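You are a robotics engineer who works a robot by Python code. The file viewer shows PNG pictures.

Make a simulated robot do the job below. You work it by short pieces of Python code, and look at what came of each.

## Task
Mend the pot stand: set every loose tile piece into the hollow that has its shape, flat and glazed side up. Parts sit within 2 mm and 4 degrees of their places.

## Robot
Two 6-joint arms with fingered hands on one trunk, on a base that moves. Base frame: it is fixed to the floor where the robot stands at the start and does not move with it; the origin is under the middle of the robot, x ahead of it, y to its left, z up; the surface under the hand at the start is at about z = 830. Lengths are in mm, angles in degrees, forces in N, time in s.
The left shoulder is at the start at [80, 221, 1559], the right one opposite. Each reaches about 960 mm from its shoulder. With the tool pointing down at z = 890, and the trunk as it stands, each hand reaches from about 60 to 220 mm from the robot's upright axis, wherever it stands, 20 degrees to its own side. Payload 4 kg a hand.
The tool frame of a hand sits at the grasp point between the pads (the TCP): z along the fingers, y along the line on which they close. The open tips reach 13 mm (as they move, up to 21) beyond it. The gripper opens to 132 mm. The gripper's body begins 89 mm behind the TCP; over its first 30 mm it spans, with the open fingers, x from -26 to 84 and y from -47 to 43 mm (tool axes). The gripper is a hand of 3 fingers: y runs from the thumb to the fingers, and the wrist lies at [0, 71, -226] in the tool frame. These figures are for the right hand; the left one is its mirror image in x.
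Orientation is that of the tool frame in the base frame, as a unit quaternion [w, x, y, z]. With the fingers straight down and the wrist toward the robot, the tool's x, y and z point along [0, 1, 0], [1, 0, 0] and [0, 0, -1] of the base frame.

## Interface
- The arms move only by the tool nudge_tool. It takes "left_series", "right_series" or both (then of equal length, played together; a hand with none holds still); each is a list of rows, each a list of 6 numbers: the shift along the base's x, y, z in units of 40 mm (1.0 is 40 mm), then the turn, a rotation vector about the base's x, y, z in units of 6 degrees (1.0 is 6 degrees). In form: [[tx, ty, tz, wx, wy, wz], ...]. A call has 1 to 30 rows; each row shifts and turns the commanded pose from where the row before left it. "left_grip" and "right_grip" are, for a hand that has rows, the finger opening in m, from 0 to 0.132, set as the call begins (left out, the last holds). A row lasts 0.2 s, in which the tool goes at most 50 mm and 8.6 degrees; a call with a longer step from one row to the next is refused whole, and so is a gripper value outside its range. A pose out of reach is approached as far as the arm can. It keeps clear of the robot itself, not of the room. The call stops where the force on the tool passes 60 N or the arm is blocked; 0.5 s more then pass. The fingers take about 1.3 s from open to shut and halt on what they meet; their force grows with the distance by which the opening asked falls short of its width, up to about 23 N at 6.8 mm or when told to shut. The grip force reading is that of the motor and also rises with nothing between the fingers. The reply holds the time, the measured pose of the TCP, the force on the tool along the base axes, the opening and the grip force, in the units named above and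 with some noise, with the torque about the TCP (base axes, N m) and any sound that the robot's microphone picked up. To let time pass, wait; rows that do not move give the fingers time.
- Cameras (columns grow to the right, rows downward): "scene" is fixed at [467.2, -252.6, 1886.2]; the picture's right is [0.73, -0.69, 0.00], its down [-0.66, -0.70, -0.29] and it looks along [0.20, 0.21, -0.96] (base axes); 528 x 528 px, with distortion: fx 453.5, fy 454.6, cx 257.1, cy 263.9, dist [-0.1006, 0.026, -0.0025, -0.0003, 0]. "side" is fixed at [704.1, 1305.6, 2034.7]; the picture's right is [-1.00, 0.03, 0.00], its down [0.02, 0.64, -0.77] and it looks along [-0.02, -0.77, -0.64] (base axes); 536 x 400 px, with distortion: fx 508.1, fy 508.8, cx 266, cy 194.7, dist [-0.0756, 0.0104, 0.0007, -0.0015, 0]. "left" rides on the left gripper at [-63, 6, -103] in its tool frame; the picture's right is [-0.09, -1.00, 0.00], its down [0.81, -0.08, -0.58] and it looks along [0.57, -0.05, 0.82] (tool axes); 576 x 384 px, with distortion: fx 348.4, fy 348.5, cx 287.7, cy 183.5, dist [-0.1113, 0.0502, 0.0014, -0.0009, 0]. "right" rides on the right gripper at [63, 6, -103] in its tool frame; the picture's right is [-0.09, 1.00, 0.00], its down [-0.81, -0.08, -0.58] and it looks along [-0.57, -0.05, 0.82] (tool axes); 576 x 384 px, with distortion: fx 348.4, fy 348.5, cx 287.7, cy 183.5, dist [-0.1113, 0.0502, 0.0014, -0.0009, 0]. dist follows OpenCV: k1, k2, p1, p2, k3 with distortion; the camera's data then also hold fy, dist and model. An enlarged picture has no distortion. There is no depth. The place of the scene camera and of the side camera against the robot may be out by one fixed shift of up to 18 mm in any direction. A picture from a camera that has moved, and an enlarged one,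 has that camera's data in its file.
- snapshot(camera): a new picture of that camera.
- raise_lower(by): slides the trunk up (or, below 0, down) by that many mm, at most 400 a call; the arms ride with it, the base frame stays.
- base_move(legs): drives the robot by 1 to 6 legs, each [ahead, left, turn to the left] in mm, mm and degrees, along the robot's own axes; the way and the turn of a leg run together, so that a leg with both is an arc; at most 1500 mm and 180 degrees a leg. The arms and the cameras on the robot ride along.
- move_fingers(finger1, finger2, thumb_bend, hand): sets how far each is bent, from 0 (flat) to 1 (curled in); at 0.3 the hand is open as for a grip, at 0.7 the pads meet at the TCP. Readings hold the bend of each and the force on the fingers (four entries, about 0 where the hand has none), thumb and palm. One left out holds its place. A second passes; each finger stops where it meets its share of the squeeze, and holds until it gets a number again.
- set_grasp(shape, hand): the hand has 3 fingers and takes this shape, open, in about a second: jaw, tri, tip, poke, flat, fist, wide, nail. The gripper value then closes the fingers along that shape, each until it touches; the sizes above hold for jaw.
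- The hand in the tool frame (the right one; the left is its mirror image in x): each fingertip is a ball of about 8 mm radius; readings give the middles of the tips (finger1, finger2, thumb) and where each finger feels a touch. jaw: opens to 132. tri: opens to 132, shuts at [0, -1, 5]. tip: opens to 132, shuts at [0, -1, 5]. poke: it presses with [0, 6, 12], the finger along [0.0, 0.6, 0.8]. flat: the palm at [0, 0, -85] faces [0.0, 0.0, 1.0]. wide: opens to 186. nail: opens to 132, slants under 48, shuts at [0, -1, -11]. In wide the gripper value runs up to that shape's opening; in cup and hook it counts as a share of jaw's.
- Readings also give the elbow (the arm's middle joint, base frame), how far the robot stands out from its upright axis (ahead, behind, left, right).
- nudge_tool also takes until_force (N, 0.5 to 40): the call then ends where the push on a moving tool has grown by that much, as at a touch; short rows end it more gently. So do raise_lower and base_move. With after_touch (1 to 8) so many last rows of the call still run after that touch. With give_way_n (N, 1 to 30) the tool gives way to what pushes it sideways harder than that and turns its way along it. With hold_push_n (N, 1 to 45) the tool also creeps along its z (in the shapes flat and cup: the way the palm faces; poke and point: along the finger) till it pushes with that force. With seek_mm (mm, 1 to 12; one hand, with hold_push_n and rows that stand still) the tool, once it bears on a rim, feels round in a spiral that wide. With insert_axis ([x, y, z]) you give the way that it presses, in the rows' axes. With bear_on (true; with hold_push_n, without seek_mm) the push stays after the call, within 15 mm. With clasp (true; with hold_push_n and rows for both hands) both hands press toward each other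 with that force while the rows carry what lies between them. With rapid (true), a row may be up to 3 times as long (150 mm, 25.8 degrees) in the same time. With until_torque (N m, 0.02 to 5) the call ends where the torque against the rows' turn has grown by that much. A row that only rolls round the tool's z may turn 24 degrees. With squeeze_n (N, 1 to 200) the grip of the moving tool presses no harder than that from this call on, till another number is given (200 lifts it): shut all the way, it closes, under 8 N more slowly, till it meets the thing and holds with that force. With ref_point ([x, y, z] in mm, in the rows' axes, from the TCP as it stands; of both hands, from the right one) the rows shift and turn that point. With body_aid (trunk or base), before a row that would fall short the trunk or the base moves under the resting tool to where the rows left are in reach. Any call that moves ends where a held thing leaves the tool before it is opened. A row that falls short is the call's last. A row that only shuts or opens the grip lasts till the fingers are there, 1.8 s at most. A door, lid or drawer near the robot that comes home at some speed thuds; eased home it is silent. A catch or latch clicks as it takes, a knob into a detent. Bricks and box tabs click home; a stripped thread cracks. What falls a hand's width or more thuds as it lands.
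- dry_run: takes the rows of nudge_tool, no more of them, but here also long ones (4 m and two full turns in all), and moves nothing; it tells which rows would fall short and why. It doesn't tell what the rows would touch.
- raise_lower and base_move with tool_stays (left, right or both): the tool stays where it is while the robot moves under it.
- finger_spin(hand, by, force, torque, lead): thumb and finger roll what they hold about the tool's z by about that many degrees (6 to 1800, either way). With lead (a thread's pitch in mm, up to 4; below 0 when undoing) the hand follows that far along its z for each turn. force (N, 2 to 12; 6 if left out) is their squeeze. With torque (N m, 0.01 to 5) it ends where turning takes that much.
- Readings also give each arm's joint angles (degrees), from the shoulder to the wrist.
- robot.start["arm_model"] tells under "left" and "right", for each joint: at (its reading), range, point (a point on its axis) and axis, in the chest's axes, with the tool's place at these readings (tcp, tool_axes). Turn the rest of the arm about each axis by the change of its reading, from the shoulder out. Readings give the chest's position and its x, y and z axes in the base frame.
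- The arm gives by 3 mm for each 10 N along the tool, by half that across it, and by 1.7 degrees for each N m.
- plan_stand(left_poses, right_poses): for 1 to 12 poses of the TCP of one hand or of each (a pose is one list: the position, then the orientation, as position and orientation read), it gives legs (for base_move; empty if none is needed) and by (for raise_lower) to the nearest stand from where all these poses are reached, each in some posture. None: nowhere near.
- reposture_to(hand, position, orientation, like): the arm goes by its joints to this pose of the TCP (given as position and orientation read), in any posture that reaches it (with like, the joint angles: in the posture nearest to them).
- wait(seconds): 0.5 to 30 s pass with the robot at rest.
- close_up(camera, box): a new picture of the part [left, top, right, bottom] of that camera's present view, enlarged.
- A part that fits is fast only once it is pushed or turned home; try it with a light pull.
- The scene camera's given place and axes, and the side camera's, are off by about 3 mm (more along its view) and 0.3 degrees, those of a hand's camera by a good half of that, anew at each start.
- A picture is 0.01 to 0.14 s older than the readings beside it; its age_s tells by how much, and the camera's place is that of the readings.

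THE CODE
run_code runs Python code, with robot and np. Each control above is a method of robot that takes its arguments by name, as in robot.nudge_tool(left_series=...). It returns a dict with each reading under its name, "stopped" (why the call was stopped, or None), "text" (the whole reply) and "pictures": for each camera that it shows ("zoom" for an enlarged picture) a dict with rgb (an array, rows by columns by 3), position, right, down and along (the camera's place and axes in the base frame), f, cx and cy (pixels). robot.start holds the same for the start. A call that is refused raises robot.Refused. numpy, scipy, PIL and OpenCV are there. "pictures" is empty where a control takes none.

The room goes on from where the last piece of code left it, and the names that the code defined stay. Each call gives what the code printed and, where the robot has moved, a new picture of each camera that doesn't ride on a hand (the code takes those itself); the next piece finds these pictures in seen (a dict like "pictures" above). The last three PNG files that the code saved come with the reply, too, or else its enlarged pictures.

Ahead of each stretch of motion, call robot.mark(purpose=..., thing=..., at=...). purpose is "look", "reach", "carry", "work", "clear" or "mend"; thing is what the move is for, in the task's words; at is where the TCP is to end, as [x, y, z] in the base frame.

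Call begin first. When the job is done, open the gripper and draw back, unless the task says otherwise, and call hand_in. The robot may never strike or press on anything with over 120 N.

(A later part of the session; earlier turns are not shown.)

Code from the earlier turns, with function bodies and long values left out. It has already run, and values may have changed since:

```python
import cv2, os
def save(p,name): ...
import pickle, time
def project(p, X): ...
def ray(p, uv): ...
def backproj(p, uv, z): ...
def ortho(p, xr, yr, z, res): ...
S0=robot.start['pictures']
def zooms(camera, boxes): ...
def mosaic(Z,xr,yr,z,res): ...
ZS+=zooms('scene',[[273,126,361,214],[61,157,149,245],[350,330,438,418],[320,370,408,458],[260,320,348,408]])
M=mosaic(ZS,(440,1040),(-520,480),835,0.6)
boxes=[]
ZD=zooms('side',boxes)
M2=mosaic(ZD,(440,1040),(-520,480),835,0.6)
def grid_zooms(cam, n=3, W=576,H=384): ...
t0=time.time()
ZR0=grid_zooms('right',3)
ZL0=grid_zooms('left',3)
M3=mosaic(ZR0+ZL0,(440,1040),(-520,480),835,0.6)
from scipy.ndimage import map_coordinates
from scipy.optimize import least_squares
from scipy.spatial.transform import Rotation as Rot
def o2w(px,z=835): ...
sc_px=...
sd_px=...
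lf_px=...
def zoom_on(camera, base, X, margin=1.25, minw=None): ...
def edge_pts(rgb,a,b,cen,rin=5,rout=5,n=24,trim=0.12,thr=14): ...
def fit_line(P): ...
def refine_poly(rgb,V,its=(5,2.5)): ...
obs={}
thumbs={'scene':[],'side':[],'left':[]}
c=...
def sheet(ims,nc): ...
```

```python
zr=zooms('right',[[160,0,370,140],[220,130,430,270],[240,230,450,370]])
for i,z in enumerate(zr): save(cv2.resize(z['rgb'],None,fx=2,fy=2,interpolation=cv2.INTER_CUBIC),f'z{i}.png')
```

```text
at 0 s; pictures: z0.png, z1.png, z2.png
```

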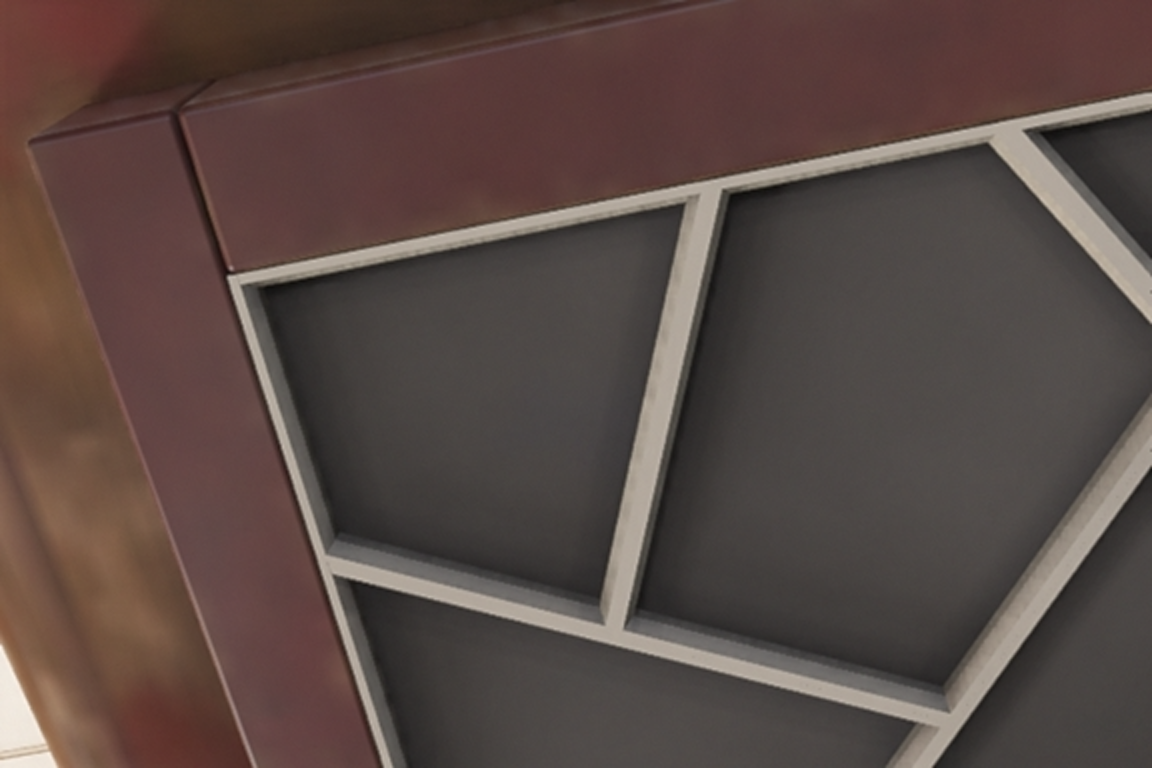

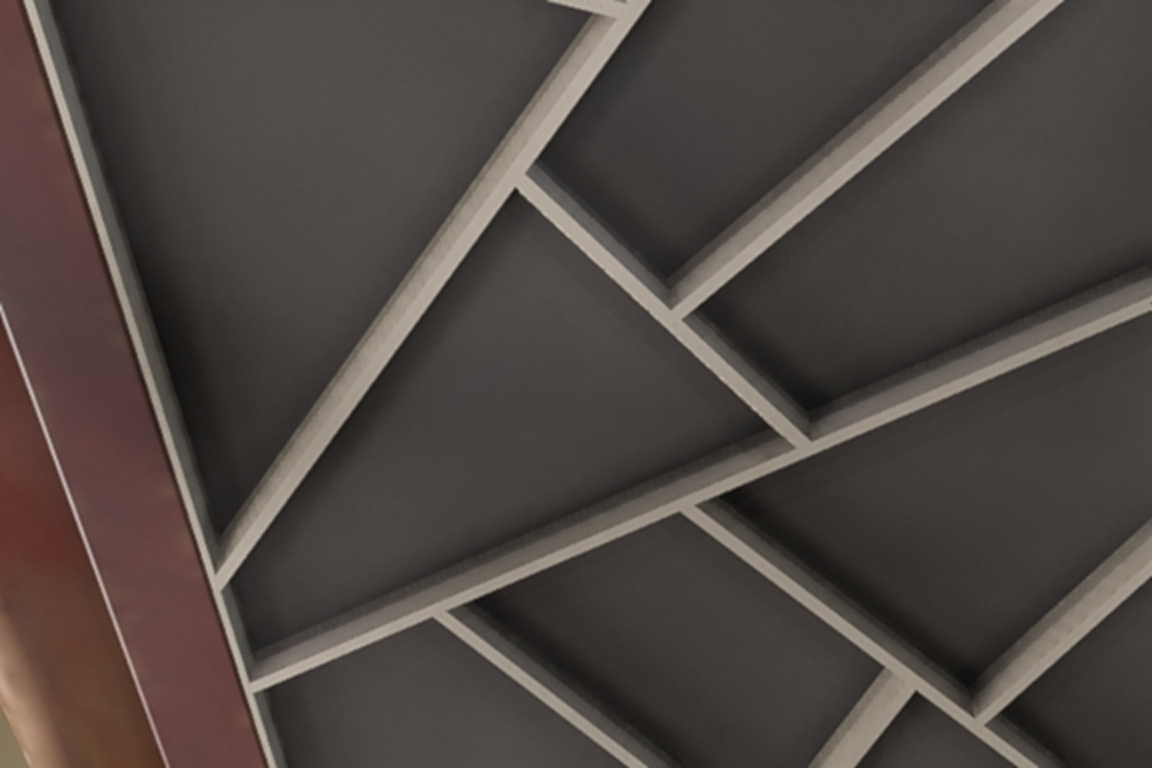

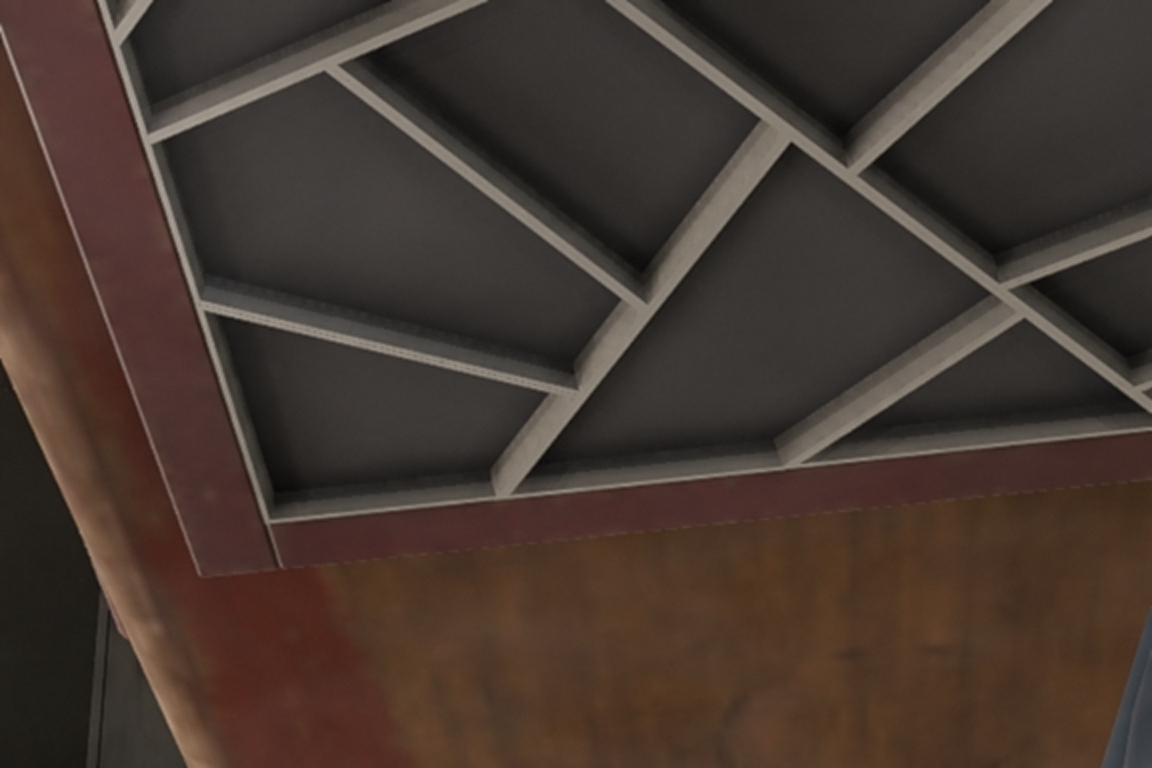

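```python
XR=(520,840); YR=(-510,-150)
A=mosaic(ZS,XR,YR,848,0.3); B=mosaic(ZD,XR,YR,848,0.3); C=mosaic(ZR0,XR,YR,848,0.3)
save(A,'a.png'); save(B,'b.png'); save(C,'c.png')
```

```text
at 0 s; pictures: a.png, b.png, c.png
```

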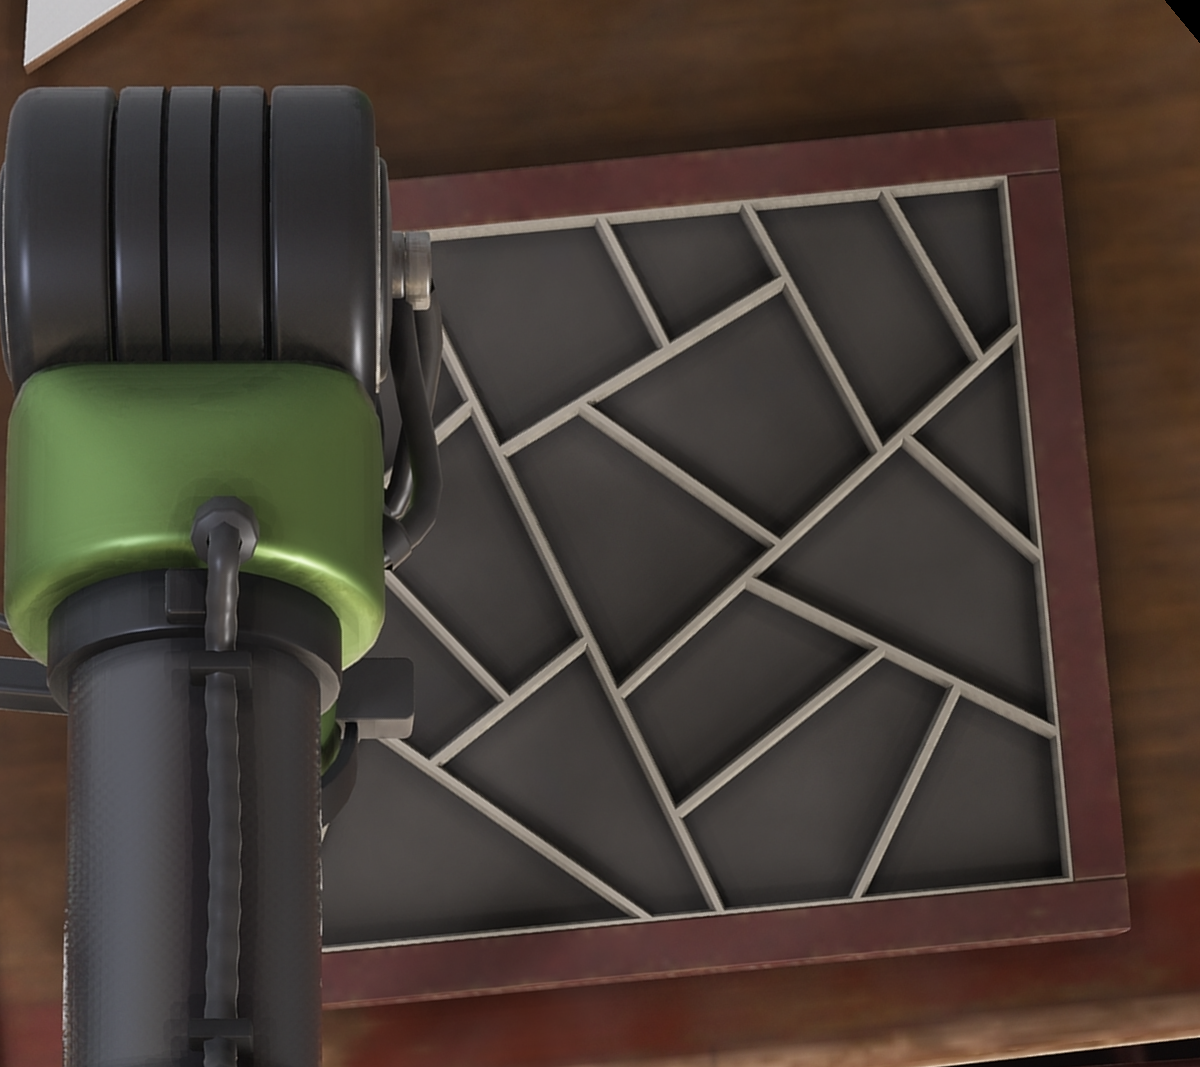

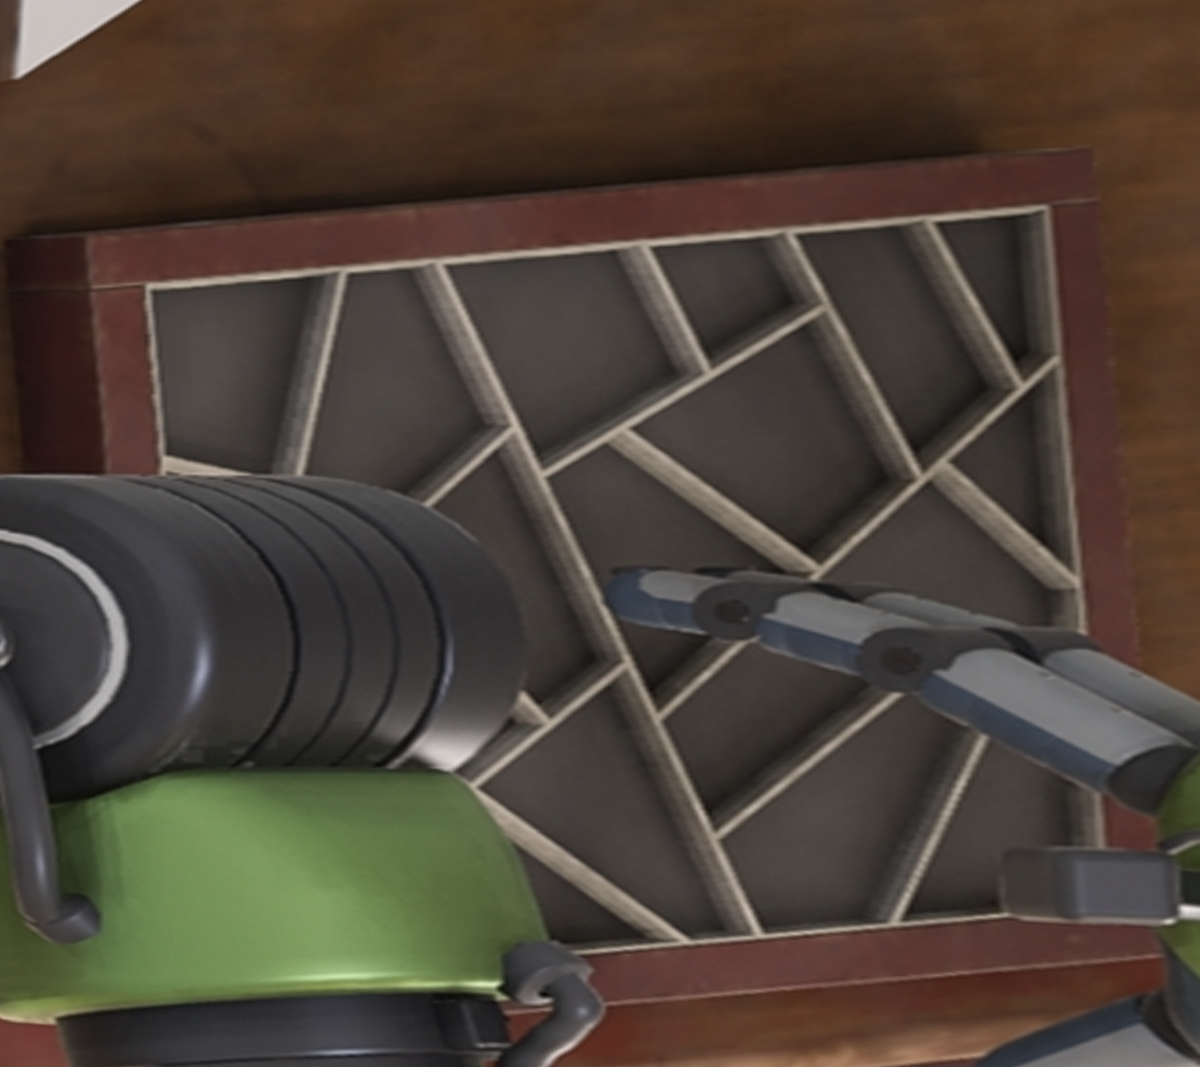

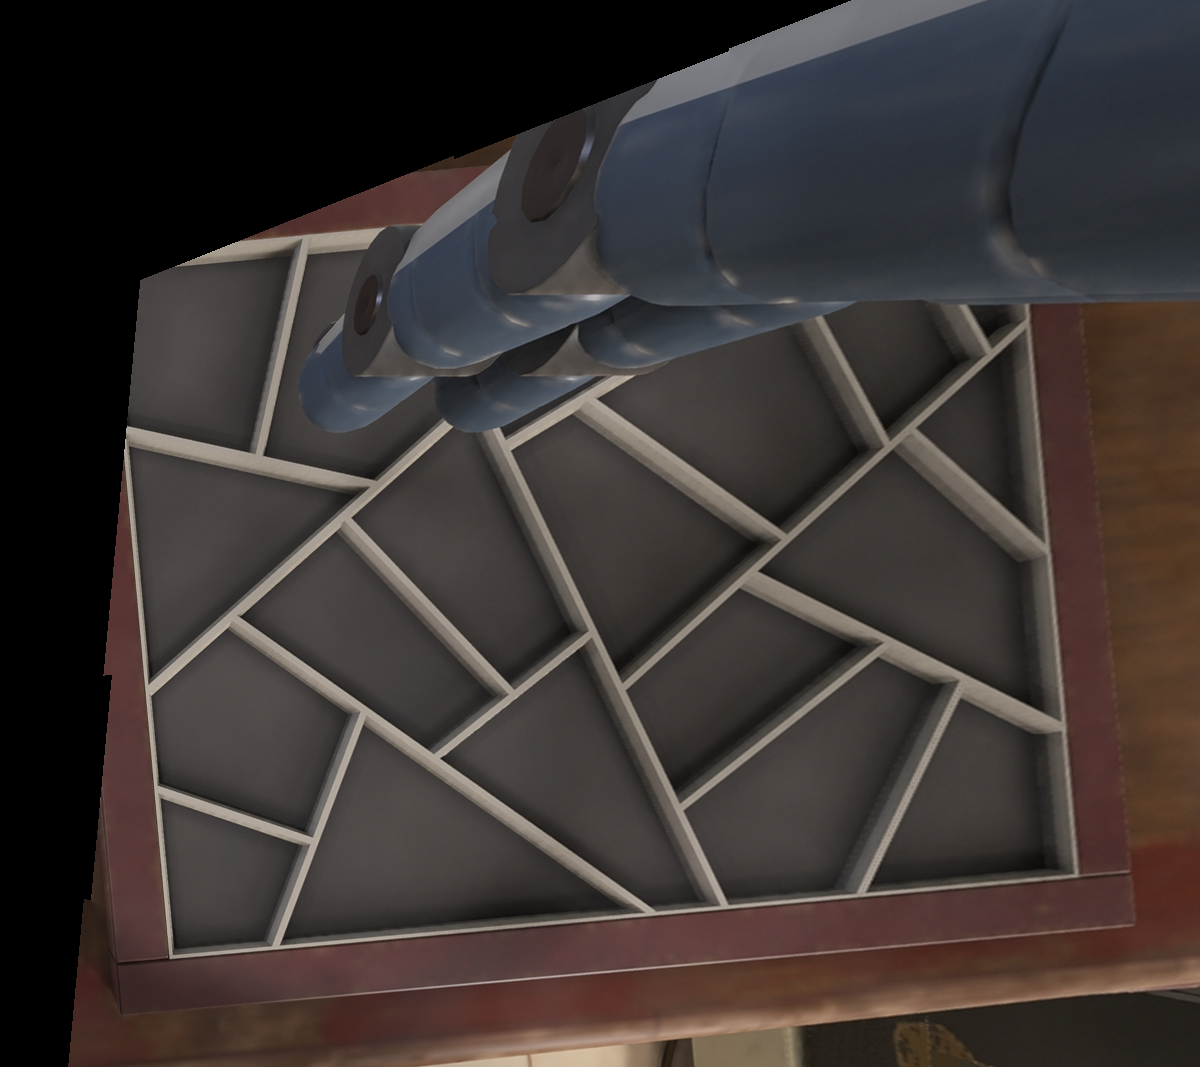

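```python
# rib lines, ortho pixels (scene ortho; left part taken from the right camera)
def a2w(px): 
    px=np.array(px,float); return np.stack([840-px[:,1]*0.3,-150-px[:,0]*0.3],1)
LA={'T':[(430,231),(1006,177)],'R':[(1007,177),(1073,880)],'B':[(1073,880),(322,949)],
'a':[(472,405),(720,910)],'j':[(622,692),(1018,330)],'k':[(752,581),(1058,734)],'l':[(680,814),(884,651)],'m':[(958,688),(859,897)],
'n':[(908,439),(1041,558)],'o':[(748,207),(882,451)],'p':[(886,194),(981,360)],'q':[(505,453),(785,284)],'r':[(603,220),(667,345)],'s':[(585,406),(780,544)],
'h':[(436,763),(587,643)],'i':[(390,575),(510,699)],'e':[(385,738),(648,916)]}
LC={'L':[(125,430),(170,958)],'b':[(150,690),(448,423)],'c':[(127,433),(378,486)],'d':[(303,240),(260,455)],'f':[(363,712),(277,945)],'g':[(160,790),(313,840)],
'B':[(170,958),(1080,875)],'R':[(1030,310),(1080,875)],'T':[(245,241),(420,224)],'e':[(233,621),(652,910)],'a':[(502,430),(724,904)],'h':[(437,757),(592,636)],'i':[(346,518),(512,692)],
'j':[(625,686),(1028,321)],'k':[(758,572),(1063,727)],'l':[(683,806),(885,647)],'m':[(962,683),(863,892)],'n':[(915,428),(1047,551)],'o':[(822,318),(888,443)],'p':[(966,308),(990,354)],'q':[(510,448),(630,377)],'s':[(594,400),(784,537)]}
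CELLS=[list(s) for s in ['TdcL','Tabcd','cbL','befgL','gfBL','eBf','bihe','bahi','haBe','Trqa','Toqr','Tpjo','TRjp','qsja','qojs','jRn','jnRk','jkla','lkmBa','kRBm']]
names=list('TRBLabcdefghijklmnopqrs')
def line_from(P):
    d=P[1]-P[0]; d/=np.linalg.norm(d); th=np.arctan2(d[0],-d[1]); n=np.array([np.cos(th),np.sin(th)]); return np.array([th,n@(P[0]-C0)])
C0=np.array([670.,-330.])
def isect(l1,l2):
    A_=np.array([[np.cos(l1[0]),np.sin(l1[0])],[np.cos(l2[0]),np.sin(l2[0])]]); return C0+np.linalg.solve(A_,[l1[1],l2[1]])
la={k:line_from(a2w(v)) for k,v in LA.items()}; lc={k:line_from(a2w(v)) for k,v in LC.items()}
# junction-based first guess, then triangulation
def tri(ps,uvs):
    A_=np.zeros((3,3)); b=np.zeros(3)
    for p,uv in zip(ps,uvs):
        d=ray(p,uv)[0]; Mx=np.eye(3)-np.outer(d,d); A_+=Mx; b+=Mx@p['position']
    X=np.linalg.solve(A_,b)
    return X
J=[('a','B'),('e','B'),('m','B'),('R','B'),('k','R'),('n','R'),('j','R'),('a','j'),('a','l'),('a','h'),('a','q'),('q','s'),('j','s'),('j','o'),('j','n'),('j','k'),('k','l'),('k','m'),('h','i'),('h','e')]
JA=np.array([isect(la[a],la[b]) for a,b in J]); JC=np.array([isect(lc[a],lc[b]) for a,b in J])
Haff,_=cv2.estimateAffine2D(JC,JA); print(Haff, np.abs(JC@Haff[:,:2].T+Haff[:,2]-JA).max())
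for k in range(18):
    if ('side',k) in obs and ('scene',k) in obs:
        z1,V1=obs[('scene',k)]; z2,V2=obs[('side',k)]
        X=np.array([tri([z1,z2],[a,b]) for a,b in zip(V1,V2)]); print(k,np.round(X[:,2],1))
for k in (13,14,18,19):
    z1,V1=obs[('left',k)]; z2,V2=obs[('side',k)]
    X=np.array([tri([z1,z2],[a,b]) for a,b in zip(V1,V2)]); print(k,np.round(X[:,2],1))
```

```text
[[ 9.95559479e-01 -3.69878115e-03 -7.13247205e-01]
 [ 6.67147711e-03  9.96548635e-01 -3.71880115e+00]] 1.7476513245927663
0 [855.6 855.6 855.3 855.4]
1 [855.7 855.8 855.6 855.5]
2 [848.6 848.3 848.1 847.7]
3 [848.7 848.5 848.9 848.3]
4 [848.2 848.1 848.1 847.9]
5 [848.7 848.8 848.3 848.3]
6 [849.1 848.9 848.7 848.9]
7 [856.1 856.4 855.6 855.8]
8 [855.5 855.8 855.9 855.4 855.3]
9 [848.1 848.  847.6]
10 [855.4 855.6 855.1 855.1]
11 [855.4 855.5 855.1 855.1]
13 [851.2 861.  859.9 852.3 846.4]
14 [854.4 854.5 853.8 854.2]
13 [847.2 857.7 855.7 848.2 841.8]
14 [853.2 853.3 851.2 850.8]
18 [853.2 854.2 854.2]
19 [852.2 853.8 852.6 851.9]
at 0 s; pictures: none, as the robot has not moved
```

```python
def corr(p,c):
    # c: [tx,ty,tz,rx,ry,rz] in the camera's own axes (mm, rad)
    Rm=np.stack([p['right'],p['down'],p['along']],1)
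    u,s,vt=np.linalg.svd(Rm); Rm=u@vt
    q=dict(p); q['position']=p['position']+Rm@c[:3]
    Rn=Rm@Rot.from_rotvec(c[3:6]).as_matrix()
    q['right'],q['down'],q['along']=Rn[:,0],Rn[:,1],Rn[:,2]
    return q
lines0={}
for k in names:
    if k in la: lines0[k]=la[k]
    else: lines0[k]=line_from(a2w(LC[k])@Haff[:,:2].T+Haff[:,2])
LB={'L':[(148,287),(163,470)],'T':[(148,287),(1047,208)],'d':[(343,272),(301,472)],'a':[(441,265),(760,932)],'R':[(1047,208),(1102,845)],'B':[(560,948),(1000,913)],'q':[(546,473),(823,309)],'o':[(793,233),(919,476)],'j':[(662,716),(1057,358)],'e':[(478,786),(687,938)],'l':[(720,836),(900,694)]}
lb={k:line_from(a2w(v)) for k,v in LB.items()}
JB=[('L','T'),('d','T'),('a','T'),('o','T'),('R','T'),('a','B'),('e','B'),('q','a'),('q','o'),('j','o'),('j','R'),('a','l')]
def to3(P,z): P=np.atleast_2d(P); return np.c_[P,np.full(len(P),z)]
jobs=[]
for a,b in J+[('T','R'),('T','o'),('T','r'),('T','p'),('q','o'),('q','r'),('p','j')]: jobs.append(('scene',a,b,project(S0['scene'],to3(isect(la[a],la[b]),848))[0]))
for a,b in J+[('L','B'),('L','g'),('L','b'),('L','c'),('c','d'),('c','b'),('b','e'),('b','i'),('e','f'),('f','g'),('f','B'),('d','T')]: jobs.append(('right',a,b,project(S0['right'],to3(isect(lc[a],lc[b]),848))[0]))
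for a,b in JB: jobs.append(('side',a,b,project(S0['side'],to3(isect(lb[a],lb[b]),848))[0]))
onboard=[0,1,7,8,10,11,12,14,15,16,17,18,19]; oncounter=[2,3,4,5,6,9]
cams=['scene','side','left','right']
PV0={}
for k in range(20):
    cam='scene' if ('scene',k) in obs else 'side'
    PV0[k]=backproj(obs[(cam,k)][0],obs[(cam,k)][1],855.5 if k in onboard else 848)
def unpack(x):
    i=0; o={}
    o['cam']={c:x[6*j:6*j+6]*np.array([1,1,1,1e-3,1e-3,1e-3]) for j,c in enumerate(cams)}; i=24
    o['lines']={k:np.array([x[i+2*j]*1e-2,x[i+2*j+1]]) for j,k in enumerate(names)}; i+=46
    o['zt'],o['zf'],o['w'],o['zb'],o['zc']=x[i:i+5]; i+=5
    o['P']={}
    for k in range(20):
        n=len(PV0[k])
        if k==13: o['P'][k]=x[i:i+3*n].reshape(n,3); i+=3*n
        else: o['P'][k]=to3(x[i:i+2*n].reshape(n,2),o['zb'] if k in onboard else o['zc']); i+=2*n
    return o
x0=np.r_[np.zeros(24),np.concatenate([[lines0[k][0]*100,lines0[k][1]] for k in names]),[850,845,3,855.5,848],np.concatenate([PV0[k].ravel() if k==13 else PV0[k][:,:2].ravel() for k in range(20)])]
def campri(o):
    r=[]
    Rs={c:np.stack([S0[c]['right'],S0[c]['down'],S0[c]['along']],1) for c in cams}
    ts={c:Rs[c]@o['cam'][c][:3] for c in cams}
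    r+=list((ts['scene']-ts['side'])/4.5); r+=list((ts['scene']+ts['side'])/2/10)
    for c in ('scene','side'): r+=list(o['cam'][c][3:]/np.radians(0.3))
    for c in ('left','right'): r+=list(o['cam'][c][:3]/1.5); r+=list(o['cam'][c][3:]/np.radians(0.25))
    return r
def res_pieces(o):
    r=[]
    for (cam,k),(z,V) in obs.items():
        q=corr(z,o['cam'][cam]); dist=np.linalg.norm(o['P'][k].mean(0)-q['position'])
        r+=list(((project(q,o['P'][k])-V)*dist/q['f']/0.25).ravel())
    return r
def res1(x):
    o=unpack(x); r=campri(o)+res_pieces(o)
    Q={c:corr(S0[c],o['cam'][c]) for c in cams}
    for cam,a,b,uv in jobs:
        X=to3(isect(o['lines'][a],o['lines'][b]),o['zt']); dist=np.linalg.norm(X[0]-Q[cam]['position'])
        r+=list((project(Q[cam],X)[0]-uv)*dist/Q[cam]['f']/0.6)
    r+=[o['w']-3,o['zt']-o['zf']-5]
    for k in names: r+=list((o['lines'][k]-lines0[k])*[10,0.02])
    return np.array(r)
s1=least_squares(res1,x0,loss='soft_l1'); o1=unpack(s1.x)
print(np.sqrt(np.mean(s1.fun**2)))
for c in cams:
    Rm=np.stack([S0[c]['right'],S0[c]['down'],S0[c]['along']],1); print(c,np.round(Rm@o1['cam'][c][:3],2),np.round(np.degrees(o1['cam'][c][3:]),3))
print({k:round(o1[k],2) for k in ('zt','zf','w','zb','zc')})
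```

```text
0.42642147955292786
scene [  5.12   0.63 -11.74] [ 0.101 -0.033  0.265]
side [ 6.3   2.79 -7.44] [ 0.016 -0.062 -0.083]
left [-0.97 -1.8   0.61] [-0.144  0.257  0.038]
right [ 0.77  2.13 -0.72] [ 0.043 -0.043 -0.011]
{'zt': np.float64(850.61), 'zf': np.float64(845.61), 'w': np.float64(3.0), 'zb': np.float64(846.64), 'zc': np.float64(838.52)}
at 0 s; pictures: none, as the robot has not moved
```

```python
def cell_poly(lines,cell,w):
    L=[lines[k] for k in cell]
    V=np.array([isect(L[i-1],L[i]) for i in range(len(L))]); c=V.mean(0)
    L2=[]
    for l in L:
        n=np.array([np.cos(l[0]),np.sin(l[0])]); s=np.sign(n@(c-C0)-l[1]); L2.append(np.array([l[0],l[1]+s*w/2]))
    return np.array([isect(L2[i-1],L2[i]) for i in range(len(L))])   # edge i (V[i]->V[i+1]) lies on cell[i]
def occluded_masks():
    pass
def sample_edge(p,X0,X1,rng_mm,pol,nrm3,step=4.0,thr=12):
    # search across the 3D edge X0-X1; pol=+1: brighter along nrm3
    img=cv2.cvtColor(p['rgb'],cv2.COLOR_RGB2GRAY).astype(np.float32); H,W=img.shape
    L=np.linalg.norm(X1-X0); out=[]
    if L<14: return out
    for s in np.arange(6,L-6,step):
        X=X0+(X1-X0)*s/L
        uv,uv2,uv3=project(p,[X,X+nrm3,X+(X1-X0)/L])
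        if not(12<uv[0]<W-12 and 12<uv[1]<H-12): continue
        t=uv3-uv; t/=np.linalg.norm(t); n=np.array([t[1],-t[0]]); sc=n@(uv2-uv)
        if sc<0: n=-n; sc=-sc
        r=max(rng_mm*sc,1.5); ts=np.arange(-r-1,r+1.01,0.25)
        prof=sum(map_coordinates(img,[(uv+o*t+ts[:,None]*n)[:,1],(uv+o*t+ts[:,None]*n)[:,0]],order=1,mode='nearest') for o in (-2,-1,0,1,2))/5
        g=(prof[6:]-prof[:-6])*pol; tg=ts[3:-3]; i=np.argmax(g)
        if g[i]<thr or i in (0,len(g)-1): continue
        col=p['rgb'][int(round(uv[1])),int(round(uv[0]))].astype(int)
        lo=max(i-3,0); hi=min(i+4,len(g)); w_=np.clip(g[lo:hi]-0.6*g[i],0,None)
        out.append((uv+n*(w_@tg[lo:hi]/w_.sum()),g[i]))
    return out
def occ_poly(cam):
    return {'scene':[[(0,80),(380,80),(450,230),(445,540),(395,580),(420,650),(420,745),(335,840),(330,1067),(0,1067)]],
            'side':[[(0,465),(330,465),(470,510),(535,610),(530,720),(480,780),(560,940),(610,1067),(0,1067)],[(595,560),(880,575),(1200,630),(1200,930),(990,930),(990,840),(1140,830),(900,705),(600,630)]],
            'right':[[(290,350),(380,215),(520,130),(1200,0),(1200,310),(850,312),(500,442),(330,442),(290,400)]]}[cam]
from matplotlib.path import Path
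def stand_edges(o,rng):
    E=[]
    for cam,Z in (('scene',ZS),('side',ZD),('right',ZR0)):
        occ=[Path(a2w(P)) for P in occ_poly(cam)]
        for z in Z:
            q=corr(z,o['cam'][cam])
            for ci,cell in enumerate(CELLS):
                V=cell_poly(o['lines'],cell,o['w']); c=V.mean(0)
                for i,k in enumerate(cell):
                    a,b=V[i],V[(i+1)%len(V)]; d=(b-a)/np.linalg.norm(b-a); n=np.array([d[1],-d[0],0]); 
                    if n[:2]@(a-c)<0: n=-n
                    mid=np.r_[(a+b)/2,o['zt']]; v=q['position']-mid; facing=-(n@v)/v[2]
                    l=o['lines'][k]; sgn=np.sign(np.array([np.cos(l[0]),np.sin(l[0])])@(c-C0)-l[1])
                    todo=[]
                    if facing<-0.03: todo.append('t')
                    if facing>0.45: todo+=['t','f']
                    for lev in todo:
                        zz=o['zt'] if lev=='t' else o['zf']
                        for uv,g in sample_edge(q,np.r_[a,zz],np.r_[b,zz],rng if facing<0 else min(rng,1.0),1,n,thr=(14 if facing<0 else 7)):
                            Xo=backproj(z,uv,848)[0]
                            if any(P.contains_point(Xo[:2]) for P in occ): continue
                            E.append((cam,k,sgn,lev,ray(z,uv)[0],facing))
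    return E
def pack_edges(E):
    G={}
    for cam in ('scene','side','right'):
        e=[x for x in E if x[0]==cam]
        Rm=np.stack([S0[cam]['right'],S0[cam]['down'],S0[cam]['along']],1); u,s,vt=np.linalg.svd(Rm); Rm=u@vt
        G[cam]=dict(k=np.array([names.index(x[1]) for x in e]),sgn=np.array([x[2] for x in e]),top=np.array([x[3]=='t' for x in e]),d=np.array([x[4] for x in e])@Rm,f=np.array([x[5] for x in e]))
    return G
def res_edges(o,G):
    Lm=np.array([o['lines'][k] for k in names]); out={}
    for cam,g in G.items():
        q=corr(S0[cam],o['cam'][cam]); d=g['d']@np.stack([q['right'],q['down'],q['along']],0)
        zz=np.where(g['top'],o['zt'],o['zf']); X=q['position']+d*((zz-q['position'][2])/d[:,2])[:,None]
        l=Lm[g['k']]; out[cam]=((X[:,0]-C0[0])*np.cos(l[:,0])+(X[:,1]-C0[1])*np.sin(l[:,0])-l[:,1])*g['sgn']-o['w']/2
    return out
x=s1.x.copy()
for rng in (1.8,1.2,1.0):
    o=unpack(x); G=pack_edges(stand_edges(o,rng))
    def res2(x):
        o=unpack(x); r=campri(o)+res_pieces(o); e=res_edges(o,G)
        for k in names: r+=list((o['lines'][k]-o1['lines'][k])*[10,0.1])
        return np.concatenate([r,e['scene']/0.4,e['side']/0.6,e['right']/0.4])
    s2=least_squares(res2,x,loss='soft_l1',max_nfev=12); x=s2.x; o2=unpack(x); e=res_edges(o2,G)
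    print({c:(len(v),round(float(np.median(np.abs(v))),3)) for c,v in e.items()},{k:round(float(o2[k]),2) for k in ('zt','zf','w','zb','zc')})
for c in cams:
    Rm=np.stack([S0[c]['right'],S0[c]['down'],S0[c]['along']],1); print(c,np.round(Rm@o2['cam'][c][:3],2),np.round(np.degrees(o2['cam'][c][3:]),3))
for k in 'TRBL': print(k,np.degrees(o2['lines'][k][0]),o2['lines'][k][1])
Cm=mosaic([corr(z,o2['cam']['right']) for z in ZR0],XR,YR,o2['zt'],0.25); Am=mosaic([corr(z,o2['cam']['scene']) for z in ZS],XR,YR,o2['zt'],0.25)
for im in (Cm,Am):
    for ci,cell in enumerate(CELLS):
        V=cell_poly(o2['lines'],cell,o2['w']); px=np.c_[(YR[1]-V[:,1])/0.25,(XR[1]-V[:,0])/0.25]
        cv2.polylines(im,[np.round(px*16).astype(np.int32)],True,(255,0,0),1,cv2.LINE_AA,4); cv2.putText(im,str(ci),tuple(px.mean(0).astype(int)-[15,-10]),0,1,(255,255,0),2)
save(Cm,'c.png'); save(Am,'a.png')
```

```text
Traceback (most recent call last):
  File "code9", line 34, in <module>
    from matplotlib.path import Path
ModuleNotFoundError: No module named 'matplotlib'
at 0 s; pictures: none, as the robot has not moved
```

```python
class Path:
    def __init__(s,P): s.P=np.array(P,np.float32)
    def contains_point(s,p): return cv2.pointPolygonTest(s.P,(float(p[0]),float(p[1])),False)>=0
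def stand_edges(o,rng):
    E=[]
    for cam,Z in (('scene',ZS),('side',ZD),('right',ZR0)):
        occ=[Path(a2w(P)) for P in occ_poly(cam)]
        for z in Z:
            q=corr(z,o['cam'][cam])
            for ci,cell in enumerate(CELLS):
                V=cell_poly(o['lines'],cell,o['w']); c=V.mean(0)
                uvv=project(q,to3(V,o['zt'])); H,W=z['rgb'].shape[:2]
                if uvv[:,0].max()<0 or uvv[:,0].min()>W or uvv[:,1].max()<0 or uvv[:,1].min()>H: continue
                for i,k in enumerate(cell):
                    a,b=V[i],V[(i+1)%len(V)]; d=(b-a)/np.linalg.norm(b-a); n=np.array([d[1],-d[0],0]); 
                    if n[:2]@(a-c)<0: n=-n
                    mid=np.r_[(a+b)/2,o['zt']]; v=q['position']-mid; facing=-(n@v)/v[2]
                    l=o['lines'][k]; sgn=np.sign(np.array([np.cos(l[0]),np.sin(l[0])])@(c-C0)-l[1])
                    todo=[]
                    if facing<-0.03: todo.append('t')
                    if facing>0.45: todo+=['t','f']
                    for lev in todo:
                        zz=o['zt'] if lev=='t' else o['zf']
                        for uv,g in sample_edge(q,np.r_[a,zz],np.r_[b,zz],rng if facing<0 else min(rng,1.0),1,n,thr=(14 if facing<0 else 7)):
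                            Xo=backproj(z,uv,848)[0]
                            if any(P.contains_point(Xo[:2]) for P in occ): continue
                            E.append((cam,k,sgn,lev,ray(z,uv)[0],facing))
    return E
def pack_edges(E):
    G={}
    for cam in ('scene','side','right'):
        e=[x for x in E if x[0]==cam]
        Rm=np.stack([S0[cam]['right'],S0[cam]['down'],S0[cam]['along']],1); u,s,vt=np.linalg.svd(Rm); Rm=u@vt
        G[cam]=dict(k=np.array([names.index(x[1]) for x in e]),sgn=np.array([x[2] for x in e]),top=np.array([x[3]=='t' for x in e]),d=np.array([x[4] for x in e])@Rm,f=np.array([x[5] for x in e]))
    return G
def res_edges(o,G):
    Lm=np.array([o['lines'][k] for k in names]); out={}
    for cam,g in G.items():
        q=corr(S0[cam],o['cam'][cam]); d=g['d']@np.stack([q['right'],q['down'],q['along']],0)
        zz=np.where(g['top'],o['zt'],o['zf']); X=q['position']+d*((zz-q['position'][2])/d[:,2])[:,None]
        l=Lm[g['k']]; out[cam]=((X[:,0]-C0[0])*np.cos(l[:,0])+(X[:,1]-C0[1])*np.sin(l[:,0])-l[:,1])*g['sgn']-o['w']/2
    return out
x=s1.x.copy()
for rng in (1.8,1.2,1.0):
    o=unpack(x); G=pack_edges(stand_edges(o,rng))
    def res2(x):
        o=unpack(x); r=campri(o)+res_pieces(o); e=res_edges(o,G)
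        for k in names: r+=list((o['lines'][k]-o1['lines'][k])*[10,0.1])
        return np.concatenate([r,e['scene']/0.4,e['side']/0.6,e['right']/0.4])
    s2=least_squares(res2,x,loss='soft_l1',max_nfev=10); x=s2.x; o2=unpack(x); e=res_edges(o2,G)
    print({c:(len(v),round(float(np.median(np.abs(v))),3)) for c,v in e.items()},{k:round(float(o2[k]),2) for k in ('zt','zf','w','zb','zc')})
for c in cams:
    Rm=np.stack([S0[c]['right'],S0[c]['down'],S0[c]['along']],1); print(c,np.round(Rm@o2['cam'][c][:3],2),np.round(np.degrees(o2['cam'][c][3:]),3))
for k in 'TRBL': print(k,np.degrees(o2['lines'][k][0]),o2['lines'][k][1])
Cm=mosaic([corr(z,o2['cam']['right']) for z in ZR0],XR,YR,o2['zt'],0.25); Am=mosaic([corr(z,o2['cam']['scene']) for z in ZS],XR,YR,o2['zt'],0.25)
for im in (Cm,Am):
    for ci,cell in enumerate(CELLS):
        V=cell_poly(o2['lines'],cell,o2['w']); px=np.c_[(YR[1]-V[:,1])/0.25,(XR[1]-V[:,0])/0.25]
        cv2.polylines(im,[np.round(px*16).astype(np.int32)],True,(255,0,0),1,cv2.LINE_AA,4); cv2.putText(im,str(ci),tuple(int(v) for v in px.mean(0)-[15,-10]),0,1,(255,255,0),2)
save(Cm,'c.png'); save(Am,'a.png')
```

```text
{'scene': (743, 0.05), 'side': (812, 0.12), 'right': (807, 0.106)} {'zt': 850.45, 'zf': 845.07, 'w': 2.31, 'zb': 846.36, 'zc': 838.25}
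{'scene': (760, 0.052), 'side': (864, 0.098), 'right': (864, 0.112)} {'zt': 850.4, 'zf': 844.95, 'w': 2.32, 'zb': 846.32, 'zc': 838.19}
{'scene': (754, 0.052), 'side': (864, 0.098), 'right': (862, 0.112)} {'zt': 850.36, 'zf': 844.87, 'w': 2.33, 'zb': 846.28, 'zc': 838.14}
scene [  3.16   0.51 -16.08] [0.186 0.022 0.221]
side [  5.34  -1.78 -11.03] [ 0.01  -0.067 -0.136]
left [-1.67 -2.87 -0.17] [-0.082  0.277 -0.014]
right [ 1.44  2.41 -0.28] [ 0.098 -0.249 -0.11 ]
T 5.101668029571413 104.47523698895809
R -84.57136381176129 126.23268617674456
B -174.84645461291072 103.97904311993283
L -84.84712984911523 -142.17267227800787
at 0 s; pictures: c.png, a.png
```

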